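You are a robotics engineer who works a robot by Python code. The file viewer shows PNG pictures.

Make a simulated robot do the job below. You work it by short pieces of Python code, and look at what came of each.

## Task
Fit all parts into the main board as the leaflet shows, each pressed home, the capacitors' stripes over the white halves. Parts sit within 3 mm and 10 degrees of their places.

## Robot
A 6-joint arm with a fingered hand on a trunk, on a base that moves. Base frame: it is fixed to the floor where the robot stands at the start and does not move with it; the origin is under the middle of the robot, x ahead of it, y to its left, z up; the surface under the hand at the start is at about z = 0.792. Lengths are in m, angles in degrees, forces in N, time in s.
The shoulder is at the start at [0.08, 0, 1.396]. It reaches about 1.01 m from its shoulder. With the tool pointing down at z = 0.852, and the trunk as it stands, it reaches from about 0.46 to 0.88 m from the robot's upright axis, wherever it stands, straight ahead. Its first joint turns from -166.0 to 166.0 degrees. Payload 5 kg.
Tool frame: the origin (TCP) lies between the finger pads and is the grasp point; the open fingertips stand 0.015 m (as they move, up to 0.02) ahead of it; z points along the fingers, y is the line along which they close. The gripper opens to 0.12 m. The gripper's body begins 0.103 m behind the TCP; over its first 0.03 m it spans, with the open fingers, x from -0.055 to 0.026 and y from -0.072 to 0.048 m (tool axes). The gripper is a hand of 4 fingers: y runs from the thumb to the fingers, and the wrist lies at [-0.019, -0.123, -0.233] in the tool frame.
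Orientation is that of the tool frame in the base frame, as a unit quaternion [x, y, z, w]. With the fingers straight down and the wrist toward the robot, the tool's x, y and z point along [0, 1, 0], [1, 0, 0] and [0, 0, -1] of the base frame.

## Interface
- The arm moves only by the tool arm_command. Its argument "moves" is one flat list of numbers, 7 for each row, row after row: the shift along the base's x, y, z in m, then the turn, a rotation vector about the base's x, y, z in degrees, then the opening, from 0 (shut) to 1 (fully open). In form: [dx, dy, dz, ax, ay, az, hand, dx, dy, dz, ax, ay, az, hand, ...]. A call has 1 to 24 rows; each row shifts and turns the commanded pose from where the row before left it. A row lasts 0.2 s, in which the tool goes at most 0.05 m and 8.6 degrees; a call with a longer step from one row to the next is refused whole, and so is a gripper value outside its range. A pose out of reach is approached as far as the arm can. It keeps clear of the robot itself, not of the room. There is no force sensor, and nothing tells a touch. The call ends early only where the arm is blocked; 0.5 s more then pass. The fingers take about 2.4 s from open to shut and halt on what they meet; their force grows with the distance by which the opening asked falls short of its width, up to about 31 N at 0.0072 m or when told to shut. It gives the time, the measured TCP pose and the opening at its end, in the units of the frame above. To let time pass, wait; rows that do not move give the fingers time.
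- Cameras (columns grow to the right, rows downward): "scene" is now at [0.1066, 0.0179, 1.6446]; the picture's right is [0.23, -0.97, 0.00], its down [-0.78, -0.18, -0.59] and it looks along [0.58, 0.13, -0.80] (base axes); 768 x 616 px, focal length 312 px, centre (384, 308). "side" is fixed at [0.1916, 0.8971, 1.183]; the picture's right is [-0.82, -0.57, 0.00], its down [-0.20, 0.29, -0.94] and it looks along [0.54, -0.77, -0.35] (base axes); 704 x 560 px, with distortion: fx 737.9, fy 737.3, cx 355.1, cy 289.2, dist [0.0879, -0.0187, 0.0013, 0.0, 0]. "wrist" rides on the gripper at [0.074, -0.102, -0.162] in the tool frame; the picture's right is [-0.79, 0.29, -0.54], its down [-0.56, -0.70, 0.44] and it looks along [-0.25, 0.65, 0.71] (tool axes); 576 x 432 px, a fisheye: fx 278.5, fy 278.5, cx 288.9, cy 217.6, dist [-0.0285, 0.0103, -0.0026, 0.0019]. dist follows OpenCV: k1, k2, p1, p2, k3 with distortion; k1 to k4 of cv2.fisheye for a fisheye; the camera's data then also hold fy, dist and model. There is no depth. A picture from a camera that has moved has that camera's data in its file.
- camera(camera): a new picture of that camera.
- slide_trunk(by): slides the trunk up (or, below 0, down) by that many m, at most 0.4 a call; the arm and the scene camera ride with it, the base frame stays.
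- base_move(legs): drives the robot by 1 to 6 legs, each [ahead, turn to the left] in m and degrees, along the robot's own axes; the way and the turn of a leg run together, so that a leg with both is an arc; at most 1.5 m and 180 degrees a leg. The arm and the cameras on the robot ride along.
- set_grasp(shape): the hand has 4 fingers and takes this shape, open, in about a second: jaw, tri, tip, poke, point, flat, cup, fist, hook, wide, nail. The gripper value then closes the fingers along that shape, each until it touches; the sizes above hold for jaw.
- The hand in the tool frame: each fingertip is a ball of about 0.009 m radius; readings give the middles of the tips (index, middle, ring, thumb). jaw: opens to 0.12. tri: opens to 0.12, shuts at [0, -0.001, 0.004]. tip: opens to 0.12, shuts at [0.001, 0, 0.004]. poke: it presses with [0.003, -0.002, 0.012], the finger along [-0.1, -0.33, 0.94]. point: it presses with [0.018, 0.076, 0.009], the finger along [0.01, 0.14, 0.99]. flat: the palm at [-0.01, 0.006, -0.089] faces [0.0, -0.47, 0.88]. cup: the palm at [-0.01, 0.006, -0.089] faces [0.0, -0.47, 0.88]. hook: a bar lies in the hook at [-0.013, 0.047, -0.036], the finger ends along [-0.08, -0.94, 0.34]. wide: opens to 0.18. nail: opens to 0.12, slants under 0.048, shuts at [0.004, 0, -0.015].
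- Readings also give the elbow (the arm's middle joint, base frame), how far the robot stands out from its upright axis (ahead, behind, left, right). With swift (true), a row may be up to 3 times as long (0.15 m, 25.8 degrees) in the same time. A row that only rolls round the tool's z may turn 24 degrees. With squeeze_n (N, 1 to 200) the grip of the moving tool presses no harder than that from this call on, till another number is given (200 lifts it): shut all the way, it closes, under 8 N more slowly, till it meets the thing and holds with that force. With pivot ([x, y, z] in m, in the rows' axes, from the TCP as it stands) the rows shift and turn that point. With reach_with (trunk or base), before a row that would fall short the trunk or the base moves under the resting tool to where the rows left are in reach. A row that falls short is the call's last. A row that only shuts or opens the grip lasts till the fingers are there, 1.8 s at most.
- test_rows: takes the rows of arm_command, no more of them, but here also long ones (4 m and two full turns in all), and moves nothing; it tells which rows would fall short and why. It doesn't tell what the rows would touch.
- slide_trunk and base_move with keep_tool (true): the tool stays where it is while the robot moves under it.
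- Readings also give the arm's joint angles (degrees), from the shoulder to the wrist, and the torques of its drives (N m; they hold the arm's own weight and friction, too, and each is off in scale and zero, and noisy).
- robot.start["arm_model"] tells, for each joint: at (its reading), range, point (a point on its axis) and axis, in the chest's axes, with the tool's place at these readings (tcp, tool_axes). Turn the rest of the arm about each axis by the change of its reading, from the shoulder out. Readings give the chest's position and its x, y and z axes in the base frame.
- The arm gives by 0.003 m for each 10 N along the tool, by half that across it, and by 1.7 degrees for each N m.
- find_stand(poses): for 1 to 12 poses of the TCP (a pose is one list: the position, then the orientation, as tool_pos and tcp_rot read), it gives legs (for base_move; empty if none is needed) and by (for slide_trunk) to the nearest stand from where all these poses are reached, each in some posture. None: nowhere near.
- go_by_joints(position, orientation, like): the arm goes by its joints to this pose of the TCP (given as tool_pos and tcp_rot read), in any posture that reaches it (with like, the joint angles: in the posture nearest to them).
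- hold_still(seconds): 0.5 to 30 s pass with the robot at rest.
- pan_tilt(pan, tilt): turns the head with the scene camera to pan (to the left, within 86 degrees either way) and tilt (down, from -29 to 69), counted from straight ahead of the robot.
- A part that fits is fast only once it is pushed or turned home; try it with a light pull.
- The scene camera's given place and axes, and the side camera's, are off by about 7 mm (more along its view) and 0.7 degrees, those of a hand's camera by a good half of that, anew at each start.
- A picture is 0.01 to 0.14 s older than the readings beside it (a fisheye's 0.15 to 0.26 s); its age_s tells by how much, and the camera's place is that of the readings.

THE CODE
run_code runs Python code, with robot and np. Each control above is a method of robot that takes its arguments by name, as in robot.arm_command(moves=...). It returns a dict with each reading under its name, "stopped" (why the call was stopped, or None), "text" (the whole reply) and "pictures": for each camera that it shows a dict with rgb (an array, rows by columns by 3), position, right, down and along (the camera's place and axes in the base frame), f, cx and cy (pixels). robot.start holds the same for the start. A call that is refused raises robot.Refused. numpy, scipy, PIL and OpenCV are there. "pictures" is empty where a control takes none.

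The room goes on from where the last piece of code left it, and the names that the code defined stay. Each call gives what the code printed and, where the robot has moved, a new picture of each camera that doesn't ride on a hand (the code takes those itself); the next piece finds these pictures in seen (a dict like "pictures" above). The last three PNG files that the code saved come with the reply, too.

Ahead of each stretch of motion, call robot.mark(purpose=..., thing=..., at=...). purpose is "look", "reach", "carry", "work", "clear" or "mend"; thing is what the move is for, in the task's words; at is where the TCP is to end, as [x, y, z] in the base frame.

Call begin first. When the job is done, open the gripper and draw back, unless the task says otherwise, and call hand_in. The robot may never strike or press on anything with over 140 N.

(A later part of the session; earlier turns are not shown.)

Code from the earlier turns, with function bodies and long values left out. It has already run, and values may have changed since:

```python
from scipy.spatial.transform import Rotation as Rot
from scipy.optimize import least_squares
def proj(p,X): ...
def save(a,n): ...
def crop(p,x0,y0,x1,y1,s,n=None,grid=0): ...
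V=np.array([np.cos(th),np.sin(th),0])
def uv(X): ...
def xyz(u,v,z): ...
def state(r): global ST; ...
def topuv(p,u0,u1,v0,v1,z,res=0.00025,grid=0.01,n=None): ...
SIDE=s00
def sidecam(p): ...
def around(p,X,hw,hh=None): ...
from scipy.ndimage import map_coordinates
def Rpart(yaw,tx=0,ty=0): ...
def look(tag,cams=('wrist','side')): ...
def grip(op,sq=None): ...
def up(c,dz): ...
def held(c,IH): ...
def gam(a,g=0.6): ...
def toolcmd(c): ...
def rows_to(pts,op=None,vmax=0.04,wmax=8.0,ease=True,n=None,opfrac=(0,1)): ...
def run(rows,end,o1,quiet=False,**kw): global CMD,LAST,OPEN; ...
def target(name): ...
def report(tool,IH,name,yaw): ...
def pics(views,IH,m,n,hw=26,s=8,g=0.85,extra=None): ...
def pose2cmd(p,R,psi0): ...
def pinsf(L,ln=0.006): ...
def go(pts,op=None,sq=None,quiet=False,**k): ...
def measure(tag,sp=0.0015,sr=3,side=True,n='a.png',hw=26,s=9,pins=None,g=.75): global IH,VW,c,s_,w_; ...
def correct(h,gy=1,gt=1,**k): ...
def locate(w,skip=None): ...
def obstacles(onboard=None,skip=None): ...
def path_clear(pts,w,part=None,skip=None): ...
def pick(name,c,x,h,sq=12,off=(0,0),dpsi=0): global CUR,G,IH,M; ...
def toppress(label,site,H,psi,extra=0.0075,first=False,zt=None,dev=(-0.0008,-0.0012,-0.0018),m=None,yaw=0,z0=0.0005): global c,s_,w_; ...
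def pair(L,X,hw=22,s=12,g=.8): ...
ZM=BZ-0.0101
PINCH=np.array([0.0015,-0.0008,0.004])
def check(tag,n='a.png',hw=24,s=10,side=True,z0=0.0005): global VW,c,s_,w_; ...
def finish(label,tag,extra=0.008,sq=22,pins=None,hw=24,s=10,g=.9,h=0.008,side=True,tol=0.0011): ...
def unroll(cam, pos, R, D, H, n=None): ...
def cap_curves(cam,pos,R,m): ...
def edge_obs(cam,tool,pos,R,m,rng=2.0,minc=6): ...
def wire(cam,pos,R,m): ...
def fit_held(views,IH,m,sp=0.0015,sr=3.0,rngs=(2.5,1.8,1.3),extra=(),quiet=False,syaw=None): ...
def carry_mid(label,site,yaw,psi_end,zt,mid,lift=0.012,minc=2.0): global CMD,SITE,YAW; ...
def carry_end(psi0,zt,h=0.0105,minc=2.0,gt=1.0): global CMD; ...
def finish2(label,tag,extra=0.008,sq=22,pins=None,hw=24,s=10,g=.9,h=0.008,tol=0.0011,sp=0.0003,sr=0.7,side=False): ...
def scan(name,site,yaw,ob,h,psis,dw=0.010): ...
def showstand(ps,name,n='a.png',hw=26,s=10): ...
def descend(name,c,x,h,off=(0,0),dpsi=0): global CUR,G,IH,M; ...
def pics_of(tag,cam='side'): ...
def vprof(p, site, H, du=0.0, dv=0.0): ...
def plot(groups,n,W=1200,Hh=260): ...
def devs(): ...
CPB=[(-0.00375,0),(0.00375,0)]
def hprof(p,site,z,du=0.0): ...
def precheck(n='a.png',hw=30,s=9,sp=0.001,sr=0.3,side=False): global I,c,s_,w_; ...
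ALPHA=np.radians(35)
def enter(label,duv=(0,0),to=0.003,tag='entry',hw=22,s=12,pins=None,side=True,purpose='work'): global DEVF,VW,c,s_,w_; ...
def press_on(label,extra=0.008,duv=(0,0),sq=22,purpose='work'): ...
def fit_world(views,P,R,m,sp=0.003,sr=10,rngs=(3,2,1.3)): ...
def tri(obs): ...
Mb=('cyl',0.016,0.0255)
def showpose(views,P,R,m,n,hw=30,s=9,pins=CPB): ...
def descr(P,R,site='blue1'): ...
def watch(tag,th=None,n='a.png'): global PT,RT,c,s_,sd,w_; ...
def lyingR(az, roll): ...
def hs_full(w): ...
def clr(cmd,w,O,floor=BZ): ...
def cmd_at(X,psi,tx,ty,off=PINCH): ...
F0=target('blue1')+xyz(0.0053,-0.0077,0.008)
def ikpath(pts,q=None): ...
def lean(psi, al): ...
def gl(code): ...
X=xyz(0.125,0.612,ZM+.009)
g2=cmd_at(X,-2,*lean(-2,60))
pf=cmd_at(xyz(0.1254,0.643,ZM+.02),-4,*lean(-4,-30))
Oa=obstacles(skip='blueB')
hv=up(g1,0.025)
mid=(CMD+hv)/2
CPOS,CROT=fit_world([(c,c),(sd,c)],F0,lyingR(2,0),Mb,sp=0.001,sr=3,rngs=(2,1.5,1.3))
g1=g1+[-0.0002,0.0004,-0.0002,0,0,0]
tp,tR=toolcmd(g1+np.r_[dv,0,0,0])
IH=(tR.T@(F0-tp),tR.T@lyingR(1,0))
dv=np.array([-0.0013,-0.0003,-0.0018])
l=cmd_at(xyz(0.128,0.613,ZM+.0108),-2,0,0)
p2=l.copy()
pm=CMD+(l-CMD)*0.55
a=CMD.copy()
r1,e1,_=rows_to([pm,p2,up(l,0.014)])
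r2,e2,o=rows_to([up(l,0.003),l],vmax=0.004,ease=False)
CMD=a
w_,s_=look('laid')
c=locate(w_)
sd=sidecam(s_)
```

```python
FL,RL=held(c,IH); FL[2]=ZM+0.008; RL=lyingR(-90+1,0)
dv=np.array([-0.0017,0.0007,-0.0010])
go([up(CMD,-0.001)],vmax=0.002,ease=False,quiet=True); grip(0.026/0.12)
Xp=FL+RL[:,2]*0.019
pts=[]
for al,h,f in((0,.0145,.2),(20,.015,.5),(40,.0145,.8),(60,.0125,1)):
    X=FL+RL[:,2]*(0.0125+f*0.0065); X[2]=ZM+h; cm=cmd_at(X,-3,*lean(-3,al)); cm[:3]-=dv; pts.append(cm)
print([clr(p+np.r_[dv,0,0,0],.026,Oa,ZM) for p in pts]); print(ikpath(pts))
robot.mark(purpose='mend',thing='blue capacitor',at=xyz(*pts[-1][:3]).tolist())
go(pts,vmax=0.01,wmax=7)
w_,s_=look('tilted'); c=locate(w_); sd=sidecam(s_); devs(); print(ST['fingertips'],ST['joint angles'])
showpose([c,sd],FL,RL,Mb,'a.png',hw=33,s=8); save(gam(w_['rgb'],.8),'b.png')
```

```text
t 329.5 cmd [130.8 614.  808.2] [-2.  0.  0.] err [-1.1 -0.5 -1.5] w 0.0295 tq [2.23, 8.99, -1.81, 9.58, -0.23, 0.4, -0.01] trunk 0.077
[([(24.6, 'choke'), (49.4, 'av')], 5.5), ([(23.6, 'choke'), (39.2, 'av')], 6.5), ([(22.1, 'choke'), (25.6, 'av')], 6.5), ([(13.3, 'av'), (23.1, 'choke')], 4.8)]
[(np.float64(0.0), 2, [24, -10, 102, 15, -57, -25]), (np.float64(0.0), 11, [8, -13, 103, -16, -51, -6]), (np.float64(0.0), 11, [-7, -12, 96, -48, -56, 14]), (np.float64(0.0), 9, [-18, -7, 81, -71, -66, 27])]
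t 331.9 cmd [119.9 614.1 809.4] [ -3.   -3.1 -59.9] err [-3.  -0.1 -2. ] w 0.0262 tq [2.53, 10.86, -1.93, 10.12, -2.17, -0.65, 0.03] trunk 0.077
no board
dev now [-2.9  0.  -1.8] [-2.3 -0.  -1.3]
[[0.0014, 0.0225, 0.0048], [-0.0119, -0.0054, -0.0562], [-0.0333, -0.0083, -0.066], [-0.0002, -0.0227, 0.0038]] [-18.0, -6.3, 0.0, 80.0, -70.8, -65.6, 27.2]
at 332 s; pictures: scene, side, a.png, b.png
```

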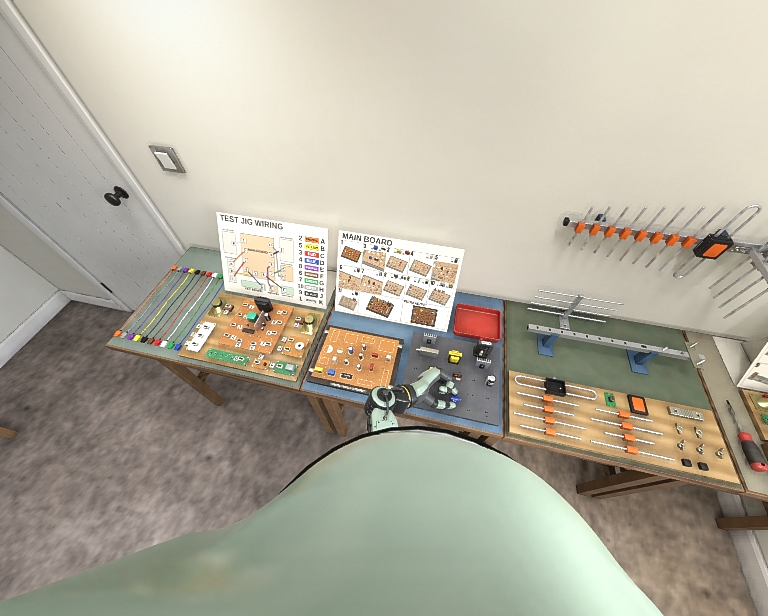

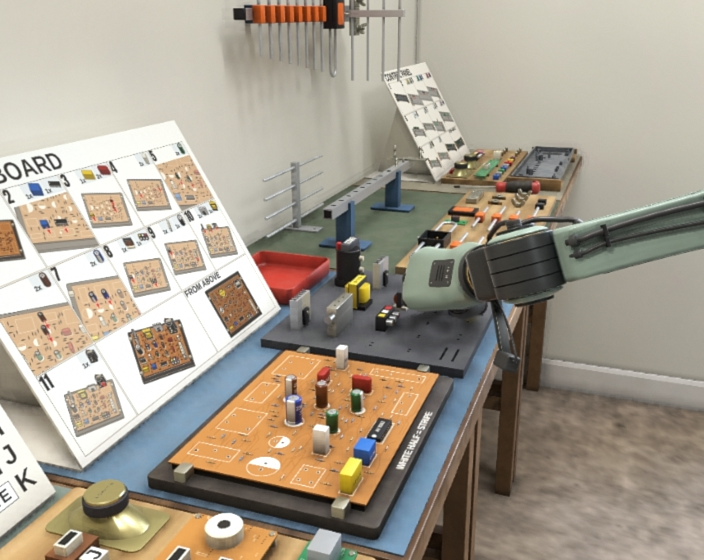

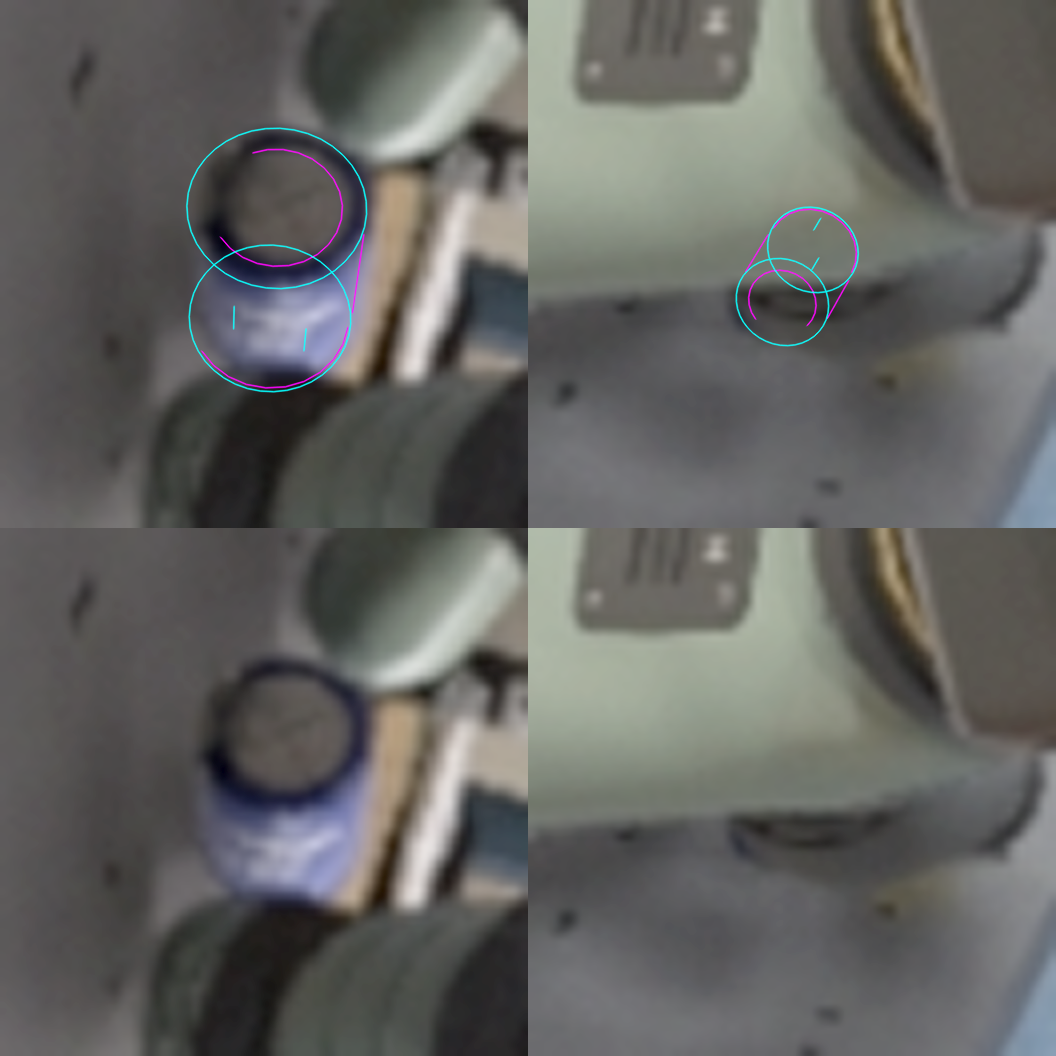

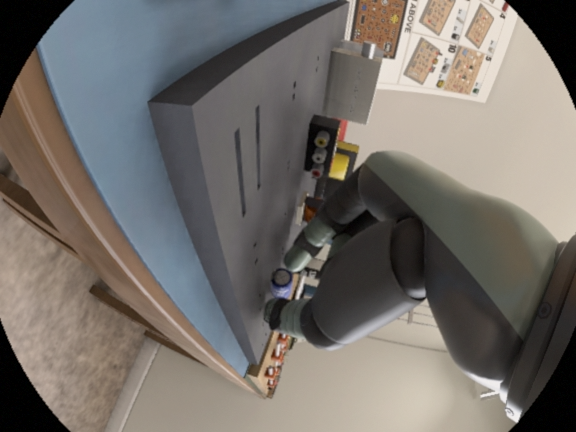

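```python
wlow=c
I=(c['tR'].T@(FL-c['tp']),c['tR'].T@RL); I=fit_held([(c,c)],I,Mb,0.0012,2,syaw=10); print(I[0]*1e3,'pinch point on axis',((PINCH-I[0])@I[1])*1e3)
go([CMD+[0.0005,0,-0.0017,0,0,0]],vmax=0.002,ease=False); grip(0,7); print(ST['fingertips'])
w_,s_=look('regrip'); c=locate(w_)
I=(I[0]+c['tR'].T@xyz(-0.0005,0,0.0017),I[1]); IH=fit_held([(c,c)],I,Mb,0.001,2,syaw=10); print(IH[0]*1e3,'pinch point in part',((PINCH-IH[0])@IH[1])*1e3)
showpose([c],*held(c,IH),Mb,'a.png',hw=26,s=10)
```

```text
fit: shift mm(tool) [-0.38  0.17  0.33] rot deg(tool) [0.8 2.  9.8] sd rot [1.9 1.2 4.8] n/med [(25, 0.22)]
[-4.55144414 -0.25025212 23.64237678] pinch point on axis [-4.03582226  0.48525094 20.15494567]
t 333.0 cmd [120.4 614.1 807.7] [ -3.   -3.1 -59.9] err [-1.7  0.1 -3.8] w 0.0262 tq [2.33, 11.02, -1.75, 9.5, -2.33, -0.56, 0.09] trunk 0.077
t 334.5 cmd [120.4 614.1 807.7] [ -3.   -3.1 -59.9] err [-1.8  0.1 -3.7] w 0.0123 tq [2.31, 10.54, -1.83, 9.65, -2.28, -0.61, 0.1] trunk 0.077
[[0.002, 0.0155, 0.0047], [-0.0108, -0.004, -0.0624], [-0.033, -0.0074, -0.072], [0.0003, -0.0139, 0.0037]]
no board
fit: shift mm(tool) [-0.4   0.41 -0.24] rot deg(tool) [ 0.3 -1.   4.2] sd rot [1.9 1.3 4.4] n/med [(24, 0.18)]
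[-6.37786186 -0.57747859 21.97083773] pinch point in part [-2.06564302  1.09728272 19.48307782]
at 335 s; pictures: scene, side, a.png
```

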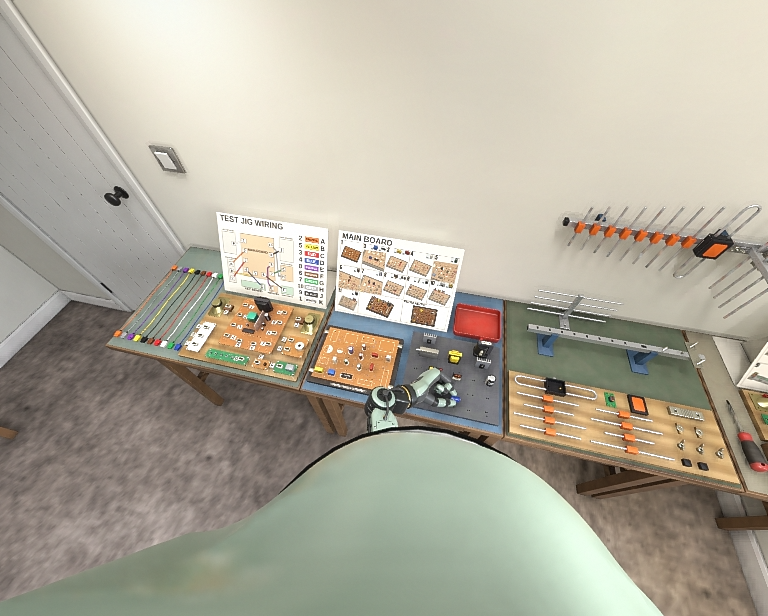

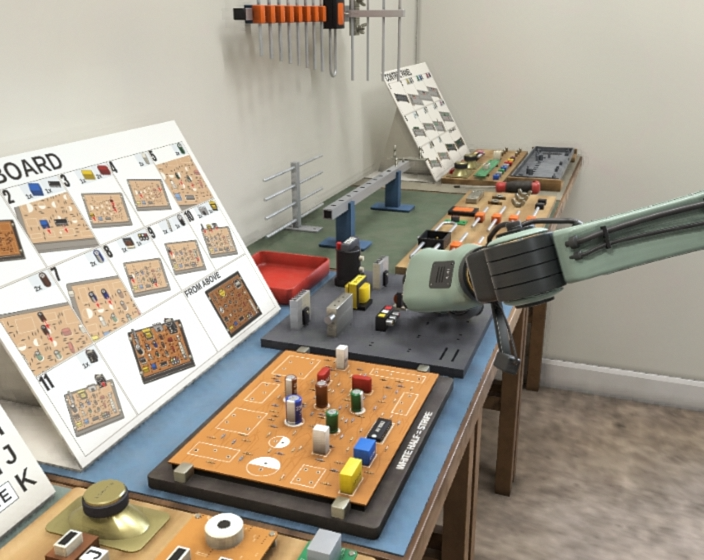

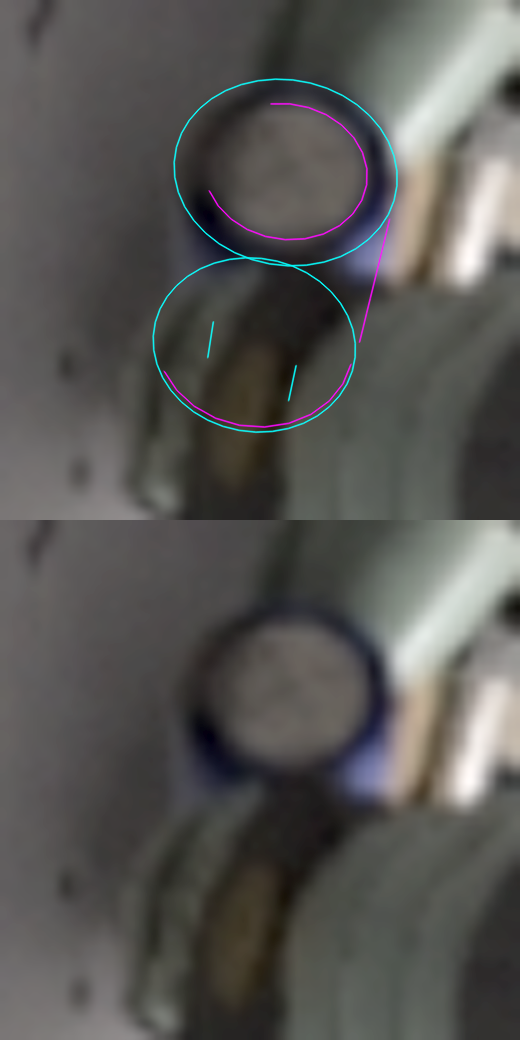

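```python
_target=target
FOAM=xyz(0.1254,0.6430,ZM)
def target(name): return FOAM.copy() if name=='foam' else _target(name)
SITE,YAW='foam',180
# use the mean of the two estimates of the roll
IHn=(IH[0],c['tR'].T@RL); dr=Rot.from_matrix(IHn[1].T@IH[1]).as_rotvec(degrees=True); print('fit vs nominal, in part axes',dr.round(1))
IH=(IH[0],IHn[1]@Rot.from_rotvec(dr*[.5,.5,.6],degrees=True).as_matrix())
Rd=Rpart(180)@IH[1].T; t=pose2cmd(np.zeros(3),Rd,0); t[:3]=uv(FOAM+[0,0,.0125]-toolcmd(t)[1]@IH[0])-np.array([-0.0015,0.0003,-0.0012]); print(t)
a=CMD.copy(); p0=up(a,0.014); pm=(p0+t)/2; pm[2]=max(pm[2],ZM+0.034); pm[1]-=0.004; p3=up(t,0.003)
Oa=obstacles(skip='blueB'); print([clr(p,.013,Oa,ZM) for p in(p0,pm,p3,t,up(t,-.013))],clr(up(t,-.013),.022,Oa,ZM)); print(ikpath([p0,pm,p3,t]))
robot.mark(purpose='mend',thing='blue capacitor',at=xyz(*up(t,-.0125)[:3]).tolist())
r1,e1,_=rows_to([p0],vmax=0.007,ease=False); CMD=e1; r2,e2,o=rows_to([pm,p3,t],vmax=0.012,wmax=7); CMD=a; run(r1+r2,e2,o)
measure('foam hover',sp=0.002,sr=4,pins=CPB,hw=28,s=9); print(ST['fingertips'],'pinch point in part',((PINCH-IH[0])@IH[1])*1e3); devs()
save(gam(w_['rgb'],.8),'b.png')
```

```text
fit vs nominal, in part axes [  7.8  -0.3 -11.7]
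[ 0.13210157  0.64396397  0.82850923  6.96572365 -3.70939952 29.39278312]
[([(26.6, 'av'), (30.9, 'choke')], 18.1), ([(25.5, 'choke'), (45.0, 'av')], 22.2), ([(16.1, 'choke'), (33.9, 'big')], 26.5), ([(14.1, 'choke'), (32.4, 'big')], 23.5), ([(5.4, 'choke'), (27.7, 'big')], 10.5)] ([(2.1, 'choke'), (27.7, 'big')], 10.5)
[(np.float64(0.0), 4, [-18, -7, 84, -70, -66, 25]), (np.float64(0.0), 15, [13, -9, 104, -4, -59, -19]), (np.float64(0.0), 13, [39, 6, 81, 46, -80, -41]), (np.float64(0.0), 1, [39, 6, 80, 46, -79, -41])]
t 338.7 cmd [132.1 644.  828.5] [ 7.  -3.7 29.4] err [-1.7 -0.2 -2. ] w 0.0123 tq [2.15, 15.96, -2.02, 10.27, 0.96, -0.3, 0.04] trunk 0.077
loc n 21 dev [-2.09  0.42 -1.4 ] [-0.06 -0.15  0.27] med 0.16
w 0.0123 [[0.002, 0.0155, 0.0047], [0.0003, -0.0139, 0.0037]]
fit: shift mm(tool) [-0.33  3.17  2.41] rot deg(tool) [  3.6   3.4 -12. ] sd rot [0.7 1.5 1.8] n/med [(24, 0.14), (45, 0.25)]
foam foot off mm (u,v,z) [-3.05  3.71 10.07] yaw off 12.4 lean of axis to u,v deg [ 3.8 -1.9]
[[0.002, 0.0155, 0.0047], [-0.0113, -0.0019, -0.0697], [-0.0323, -0.0044, -0.0779], [0.0003, -0.0139, 0.0037]] pinch point in part [-2.37753971  3.40163457 22.09831576]
dev now [-1.6 -0.2 -1.9] [-2.1  0.4 -1.4]
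at 339 s; pictures: scene, side, a.png, b.png
```

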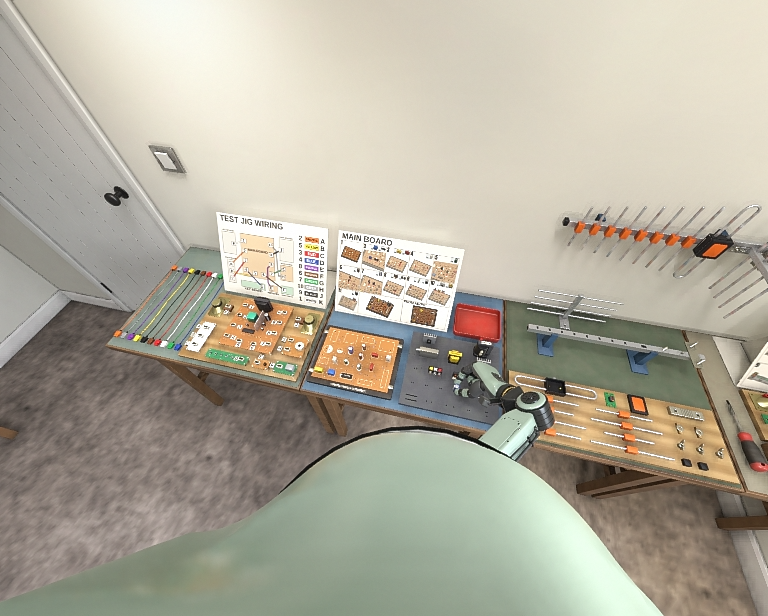

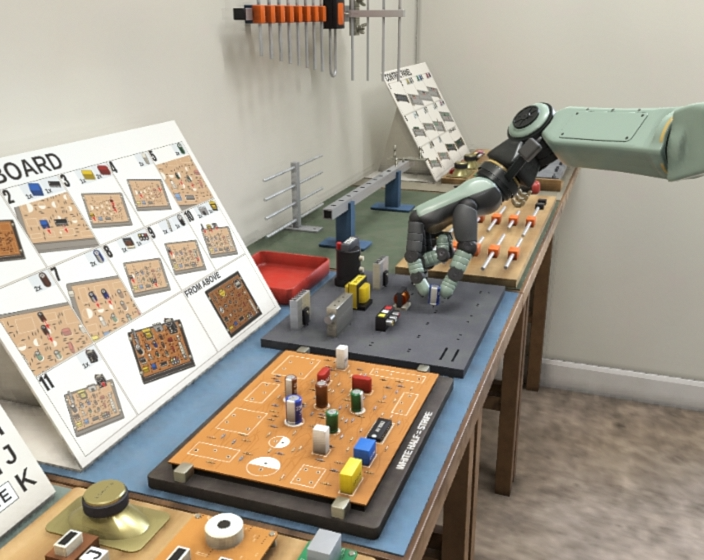

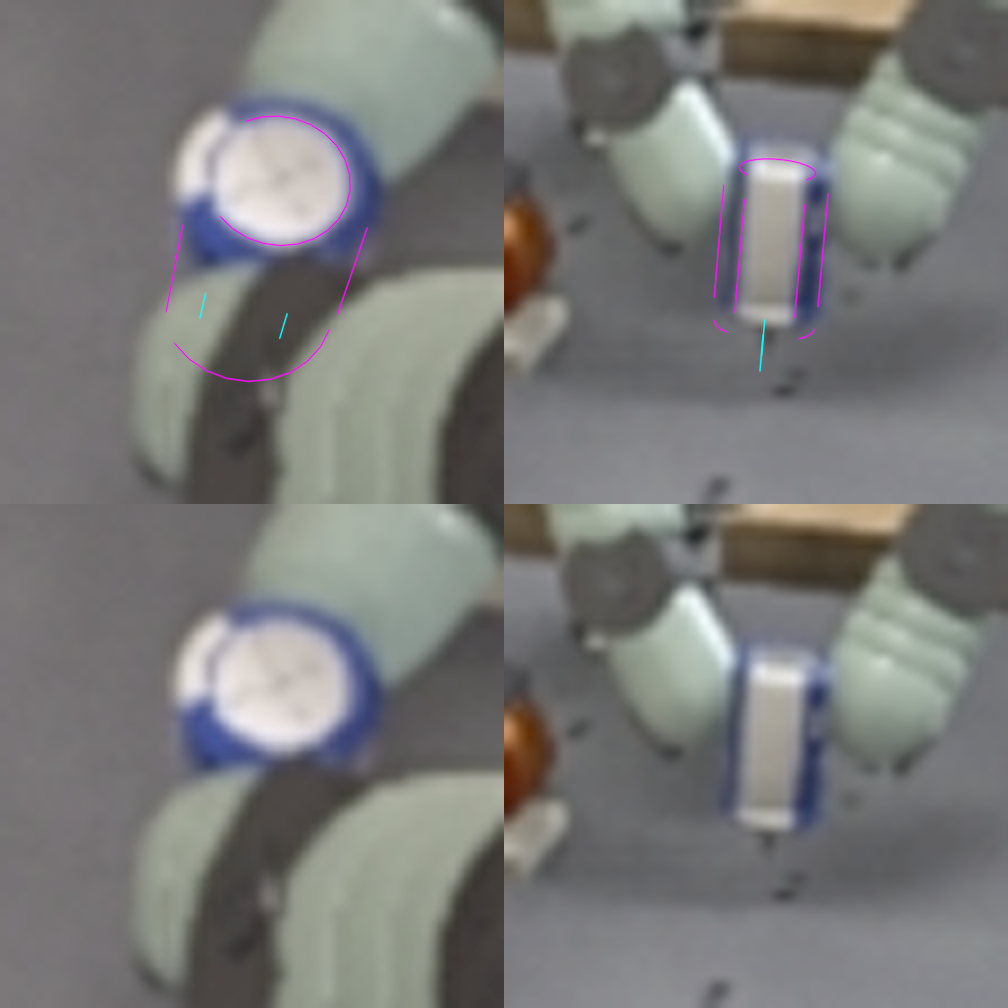

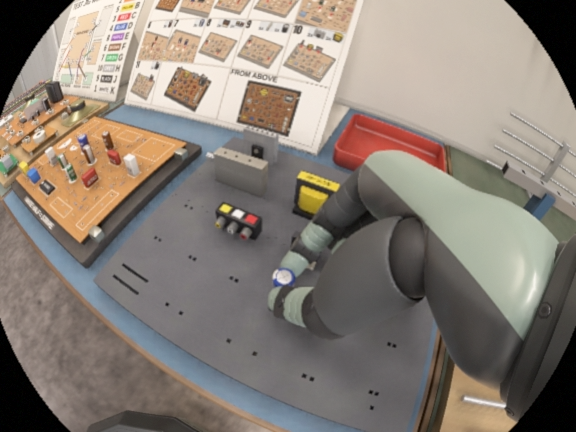

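```python
cF=c; sF=s_
cl=locate(pics_of('laid','wrist'))
ims=[gam(topuv(cm,.02,.24,.58,.67,ZM,res=0.0002),.7) for cm in(cF,cl,sidecam(pics_of('down')))]
save(np.vstack(ims),'a.png')
bx=around(SIDE,FOAM+[0,0,.016],22)
save(np.hstack([gam(crop(p,*bx,10,grid=5),.8) for p in(pics_of('blueB hover'),sF,pics_of('down'))]),'b.png'); print(bx)
```

```text
loc n 15 dev [-2.07  1.1  -0.51] [-0.11 -0.    0.11] med 0.09
(413, 278, 457, 322)
at 339 s; pictures: a.png, b.png
```

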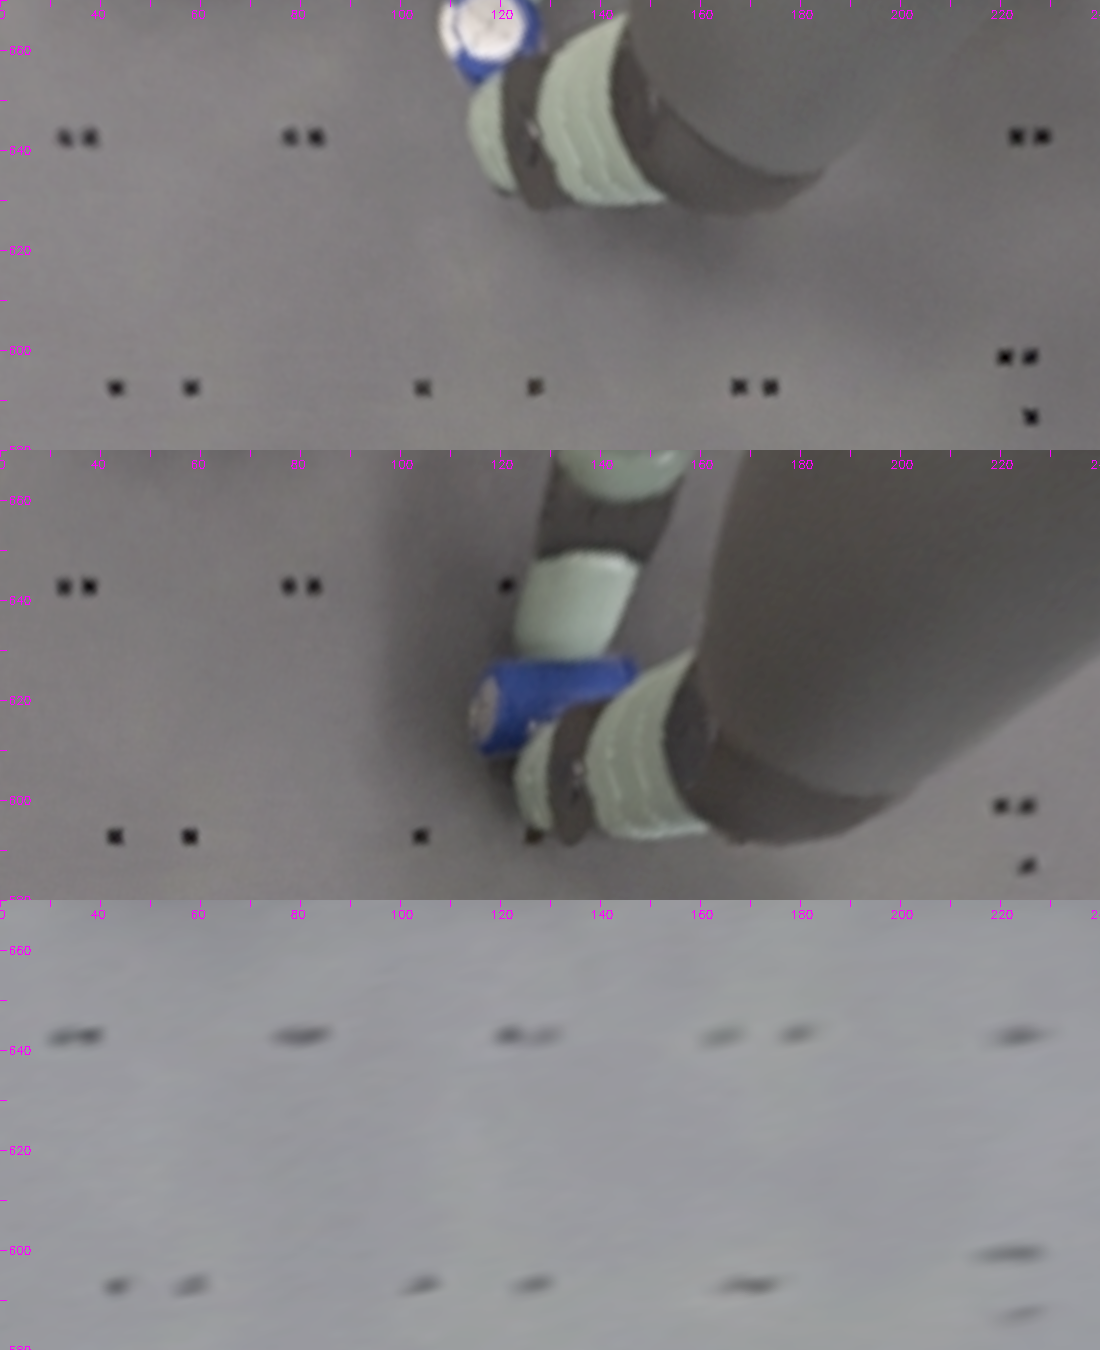

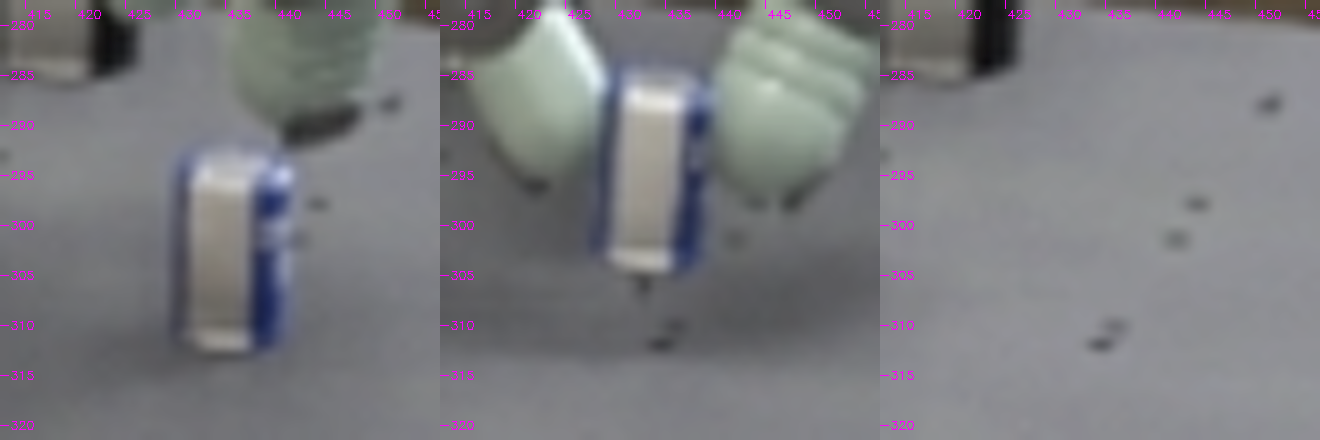

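```python
from scipy.optimize import minimize
def stripe_pts(p,P,R,H=0.0255,r=0.008):
    # sub-pixel middles of the stripe near its top and foot, and the heights of the two highlights
    cm=sidecam(p); im=p['rgb'].astype(float); g=im[...,0]*.6+im[...,1]*.4; out=[]
    for zs in(np.linspace(.003,.009,7),np.linspace(.016,.022,7)):
        E=[]
        for z in zs:
            q=proj(cm,P+R@[r,0,z]); t=np.arange(-6,6.01,.1); pr=map_coordinates(g,[q[1]+0*t,q[0]+t],order=3); d=np.gradient(pr)
            w1=np.clip(d,0,None)**3*(t<0); w2=np.clip(-d,0,None)**3*(t>0); E.append([q[0]+(w1*t).sum()/w1.sum(),q[0]+(w2*t).sum()/w2.sum(),q[1]])
        out.append(np.mean(E,0))
    hs=[]
    for z in(0.0008,H-.0005):
        q=proj(cm,P+R@[r,0,z]); t=np.arange(-2.5,2.51,.05); pr=np.mean([map_coordinates(g,[q[1]+t,q[0]+dx+0*t],order=3) for dx in(-1,0,1)],0); w=np.clip(pr-np.percentile(pr,60),0,None)**2; hs.append(q[1]+(w*t).sum()/w.sum())
    return np.array(out),np.array(hs)
def stripe_model(P,R,rows,H=0.0255,r=0.008):
    cm=SIDE; xs=[]
    for y in rows:
        e=[]
        for s in(-1,1):
            q=proj(cm,P+np.array([[r*np.cos(ALPHA),s*r*np.sin(ALPHA),z] for z in(0,H)])@R.T); e.append(q[0,0]+(y-q[0,1])/(q[1,1]-q[0,1])*(q[1,0]-q[0,0]))
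        xs.append(np.mean(e))
    return np.r_[xs,[proj(cm,P+R@[r,0,z])[1] for z in(0.0008,H-.0005)]]
so,sh=stripe_pts(pics_of('blueB hover'),FOAM,Rpart(180)); BIAS=np.r_[so[:,:2].mean(1),sh]-stripe_model(FOAM,Rpart(180),so[:,2]); print(so,sh,'bias',BIAS.round(2))
def rim_yaw(cm,P,R,H=0.0255):
    a=np.radians(np.arange(-70,70.1,1)); pr=0
    for rr in(.0066,.007,.0074):
        q=proj(cm,P+np.stack([rr*np.cos(a),rr*np.sin(a),0*a+H-.0002],1)@R.T); pr=pr+map_coordinates(cm['rgb'][...,0].astype(float),[q[:,1],q[:,0]],order=3)
    d=np.gradient(pr); w1=np.clip(d,0,None)**3*(a<0); w2=np.clip(-d,0,None)**3*(a>0); return np.degrees([(w1*a).sum()/w1.sum(),(w2*a).sum()/w2.sum()])
def fit_foam(c,s_,I,Rprior,sl=1.5,ymid=0.0008):
    x=np.zeros(6); ctr=np.array([0,0,.02])
    def pose(x):
        R=Rot.from_rotvec(x[3:]).as_matrix()@I[1]; return I[0]+I[1]@ctr+x[:3]-R@ctr,R
    for it in range(4):
        P,R=held(c,pose(x)); o=edge_obs(c,c,P,R,Mb,1.8); o=o[o[:,2]>.025]; so,sh=stripe_pts(s_,P,R); ry=rim_yaw(c,P,R); Rs=R@Rot.from_euler('z',ry.mean(),degrees=True).as_matrix()
        def f(x):
            Ih=pose(x); P,R=held(c,Ih)
            return np.r_[((proj(c,P+o[:,:3]@R.T)-o[:,3:5])*o[:,5:7]).sum(1)*o[:,7]/0.5,(np.r_[so[:,:2].mean(1),sh]-BIAS-stripe_model(P,R,so[:,2]))/[.12,.12,.3,.3],
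                         np.degrees(Rot.from_matrix(Rs.T@R).as_rotvec()[2])/2,np.degrees(Rot.from_matrix(Rprior.T@Ih[1]).as_rotvec()[:2])/[3,sl],((Ih[0]+Ih[1]@ctr)[1]-ymid)/0.001]
        s=least_squares(f,x,x_scale=[.001]*3+[.03]*3); x=s.x
    print('rim edges',ry.round(0),'res',s.fun[-8:].round(1)); return pose(x)
I=(IHn[0]+[0,0.0015,0],IHn[1]@Rot.from_euler('z',-7,degrees=True).as_matrix())
IH=fit_foam(cF,sF,I,IHn[1]); report(cF,IH,'foam',180); print('pinch point in part',((PINCH+[0,.0016,0]-IH[0])@IH[1])*1e3)
pics([(cF,cF),(sidecam(sF),cF)],IH,Mb,'a.png',hw=22,s=12,extra=pinsf(CPB))
```

```text
[[431.46874608 437.49482089 309.120003  ]
 [431.49860348 437.50330713 300.41233026]] [311.44146979 295.50098081] bias [ 0.24 -0.06 -1.14 -0.87]
rim edges [-33.  34.] res [-0.4  0.2 -0.6  0.2 -0.3 -0.   0.   0.8]
foam foot off mm (u,v,z) [-1.01  3.59 11.93] yaw off 4.9 lean of axis to u,v deg [-0.  -3.9]
pinch point in part [-2.2339695   0.68441373 19.94479237]
at 339 s; pictures: a.png
```

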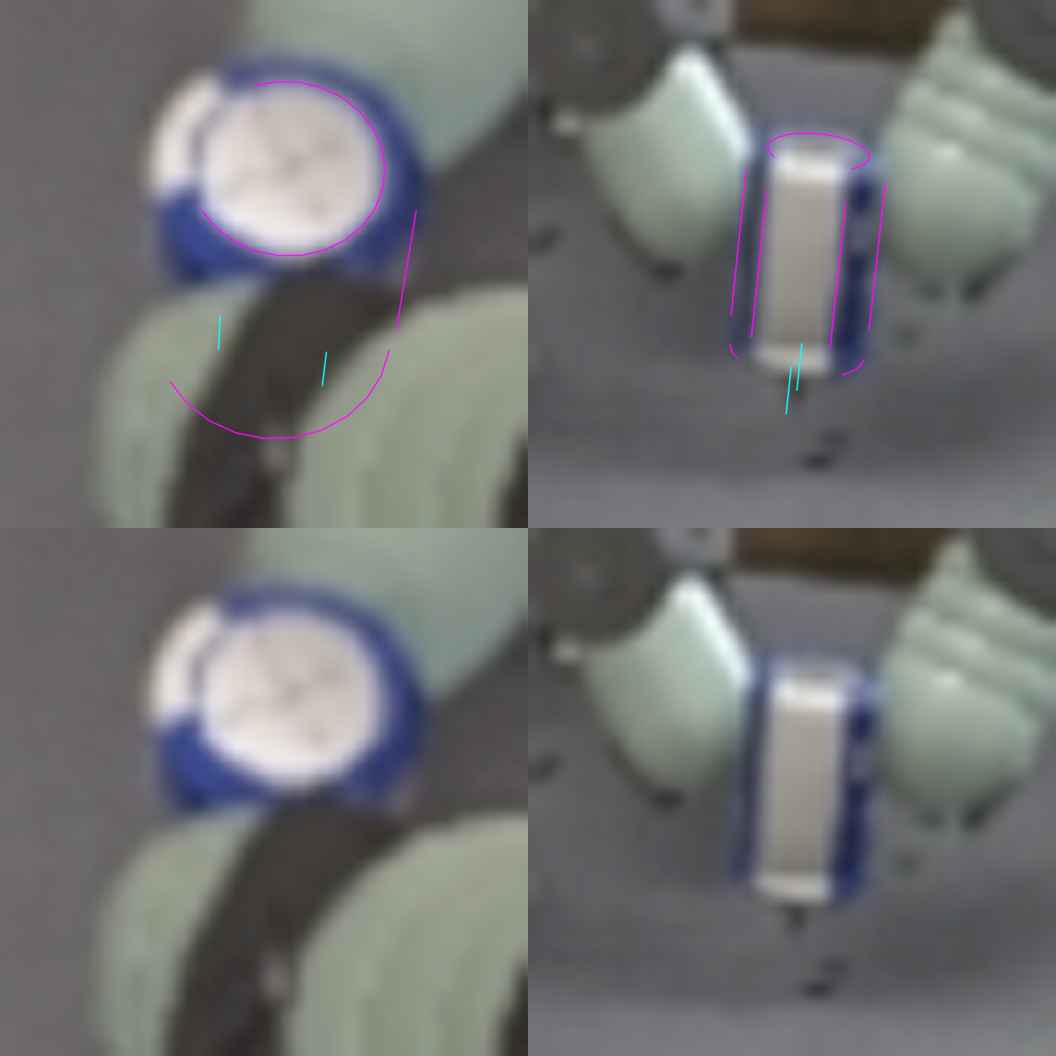

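```python
FOAM=xyz(0.1254,0.6428,ZM)
c=cF; correct(0.008)
def mfoam(tag):
    global w_,s_,c,IH
    w_,s_=look(tag); c=locate(w_); devs(); IH=fit_foam(c,s_,IH,IHn[1]); r=report(c,IH,'foam',180); print([ST['fingertips'][i] for i in(0,3)])
    pics([(c,c),(sidecam(s_),c)],IH,Mb,'a.png',hw=22,s=12,extra=pinsf(CPB)); save(gam(topuv(c,.02,.24,.58,.67,ZM,res=0.0002),.7),'b.png'); return r
mfoam('foam low')
```

```text
t 340.1 cmd [133.  641.2 824.7] [ 1.1 -4.7 30. ] err [-1.9  0.5 -0.6] w 0.0123 tq [2.09, 16.07, -1.8, 10.14, 0.91, -0.09, -0.02] trunk 0.077
loc n 24 dev [-2.28  0.66 -1.28] [-0.05 -0.2   0.28] med 0.14
dev now [-1.9  0.4 -0.7] [-2.3  0.7 -1.3]
rim edges [-33.  34.] res [-0.5  0.2 -0.7  0.2 -0.3  0.1 -0.1  0.6]
foam foot off mm (u,v,z) [-0.22 -0.02  8.35] yaw off 0.1 lean of axis to u,v deg [0.1 0.4]
[[0.002, 0.0155, 0.0047], [0.0003, -0.0139, 0.0037]]
at 341 s; pictures: scene, side, a.png, b.png
```

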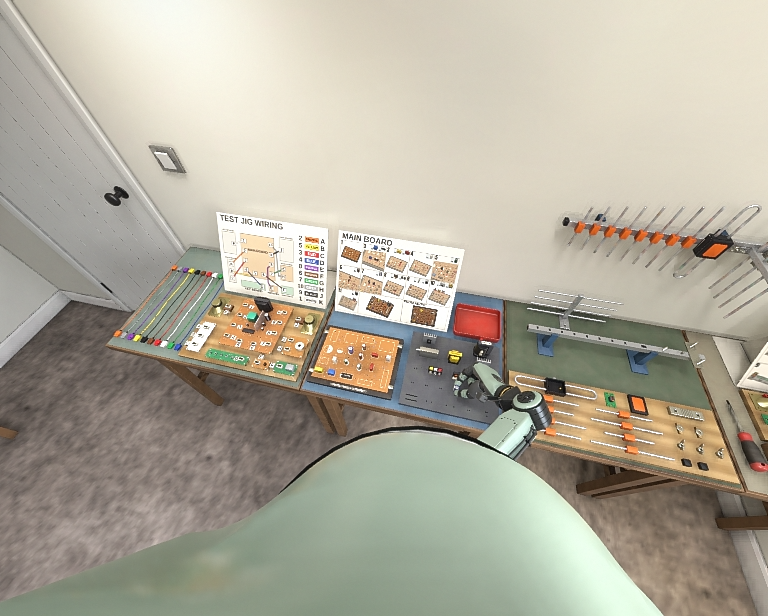

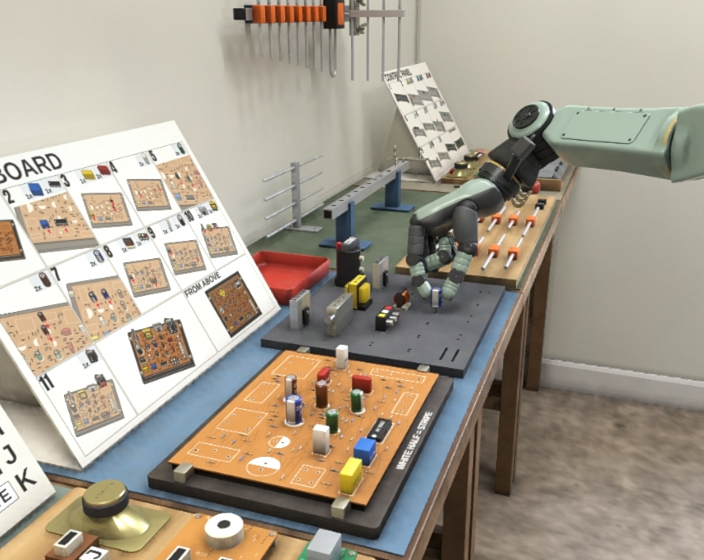

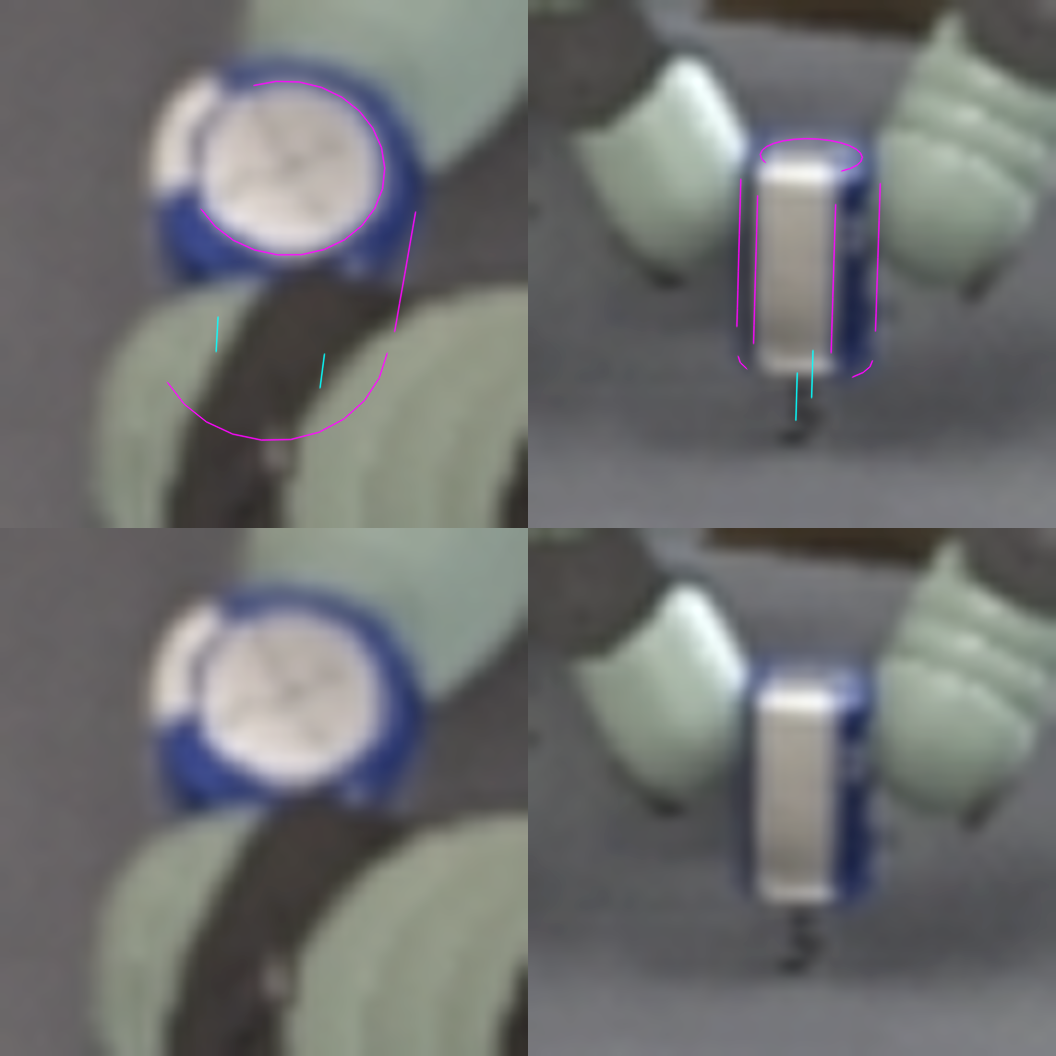

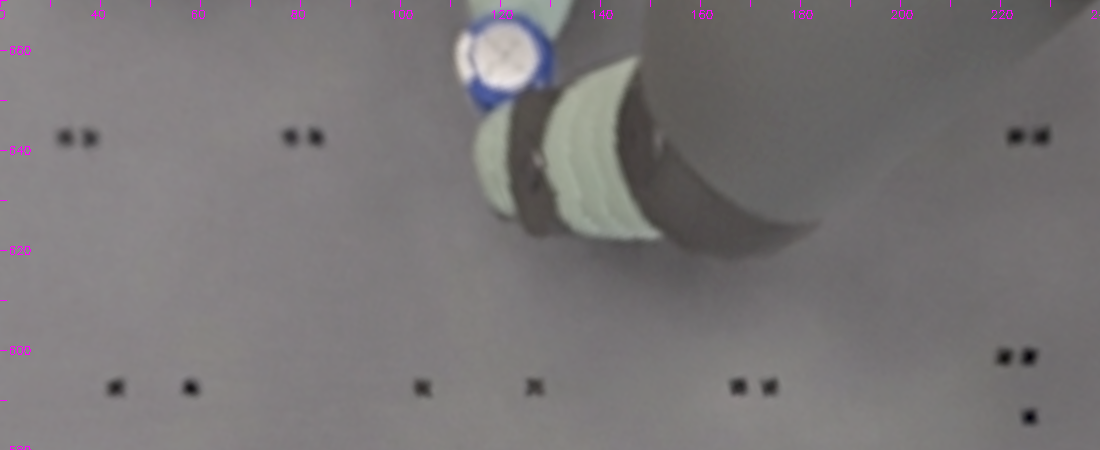

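```python
go([CMD+[0.0001,0,-0.0047,0,0,0]],vmax=0.0016,ease=False)
d=mfoam('foam entry')[0]
```

```text
t 341.4 cmd [133.1 641.2 820. ] [ 1.1 -4.7 30. ] err [-2.8  0.1 -3.7] w 0.0123 tq [2.32, 16.5, -1.89, 10.07, 1.0, -0.15, -0.05] trunk 0.077
loc n 23 dev [-2.4   0.85 -1.88] [-0.07 -0.19  0.29] med 0.16
dev now [-2.8  0.3 -3.4] [-2.4  0.9 -1.9]
rim edges [-33.  34.] res [-0.4  0.1 -0.8  0.1 -0.5  0.2 -0.2  0.5]
foam foot off mm (u,v,z) [-0.28 -0.02  3.32] yaw off -0.0 lean of axis to u,v deg [0.2 0.6]
[[0.002, 0.0155, 0.0047], [0.0003, -0.0139, 0.0037]]
at 342 s; pictures: scene, side, a.png, b.png
```

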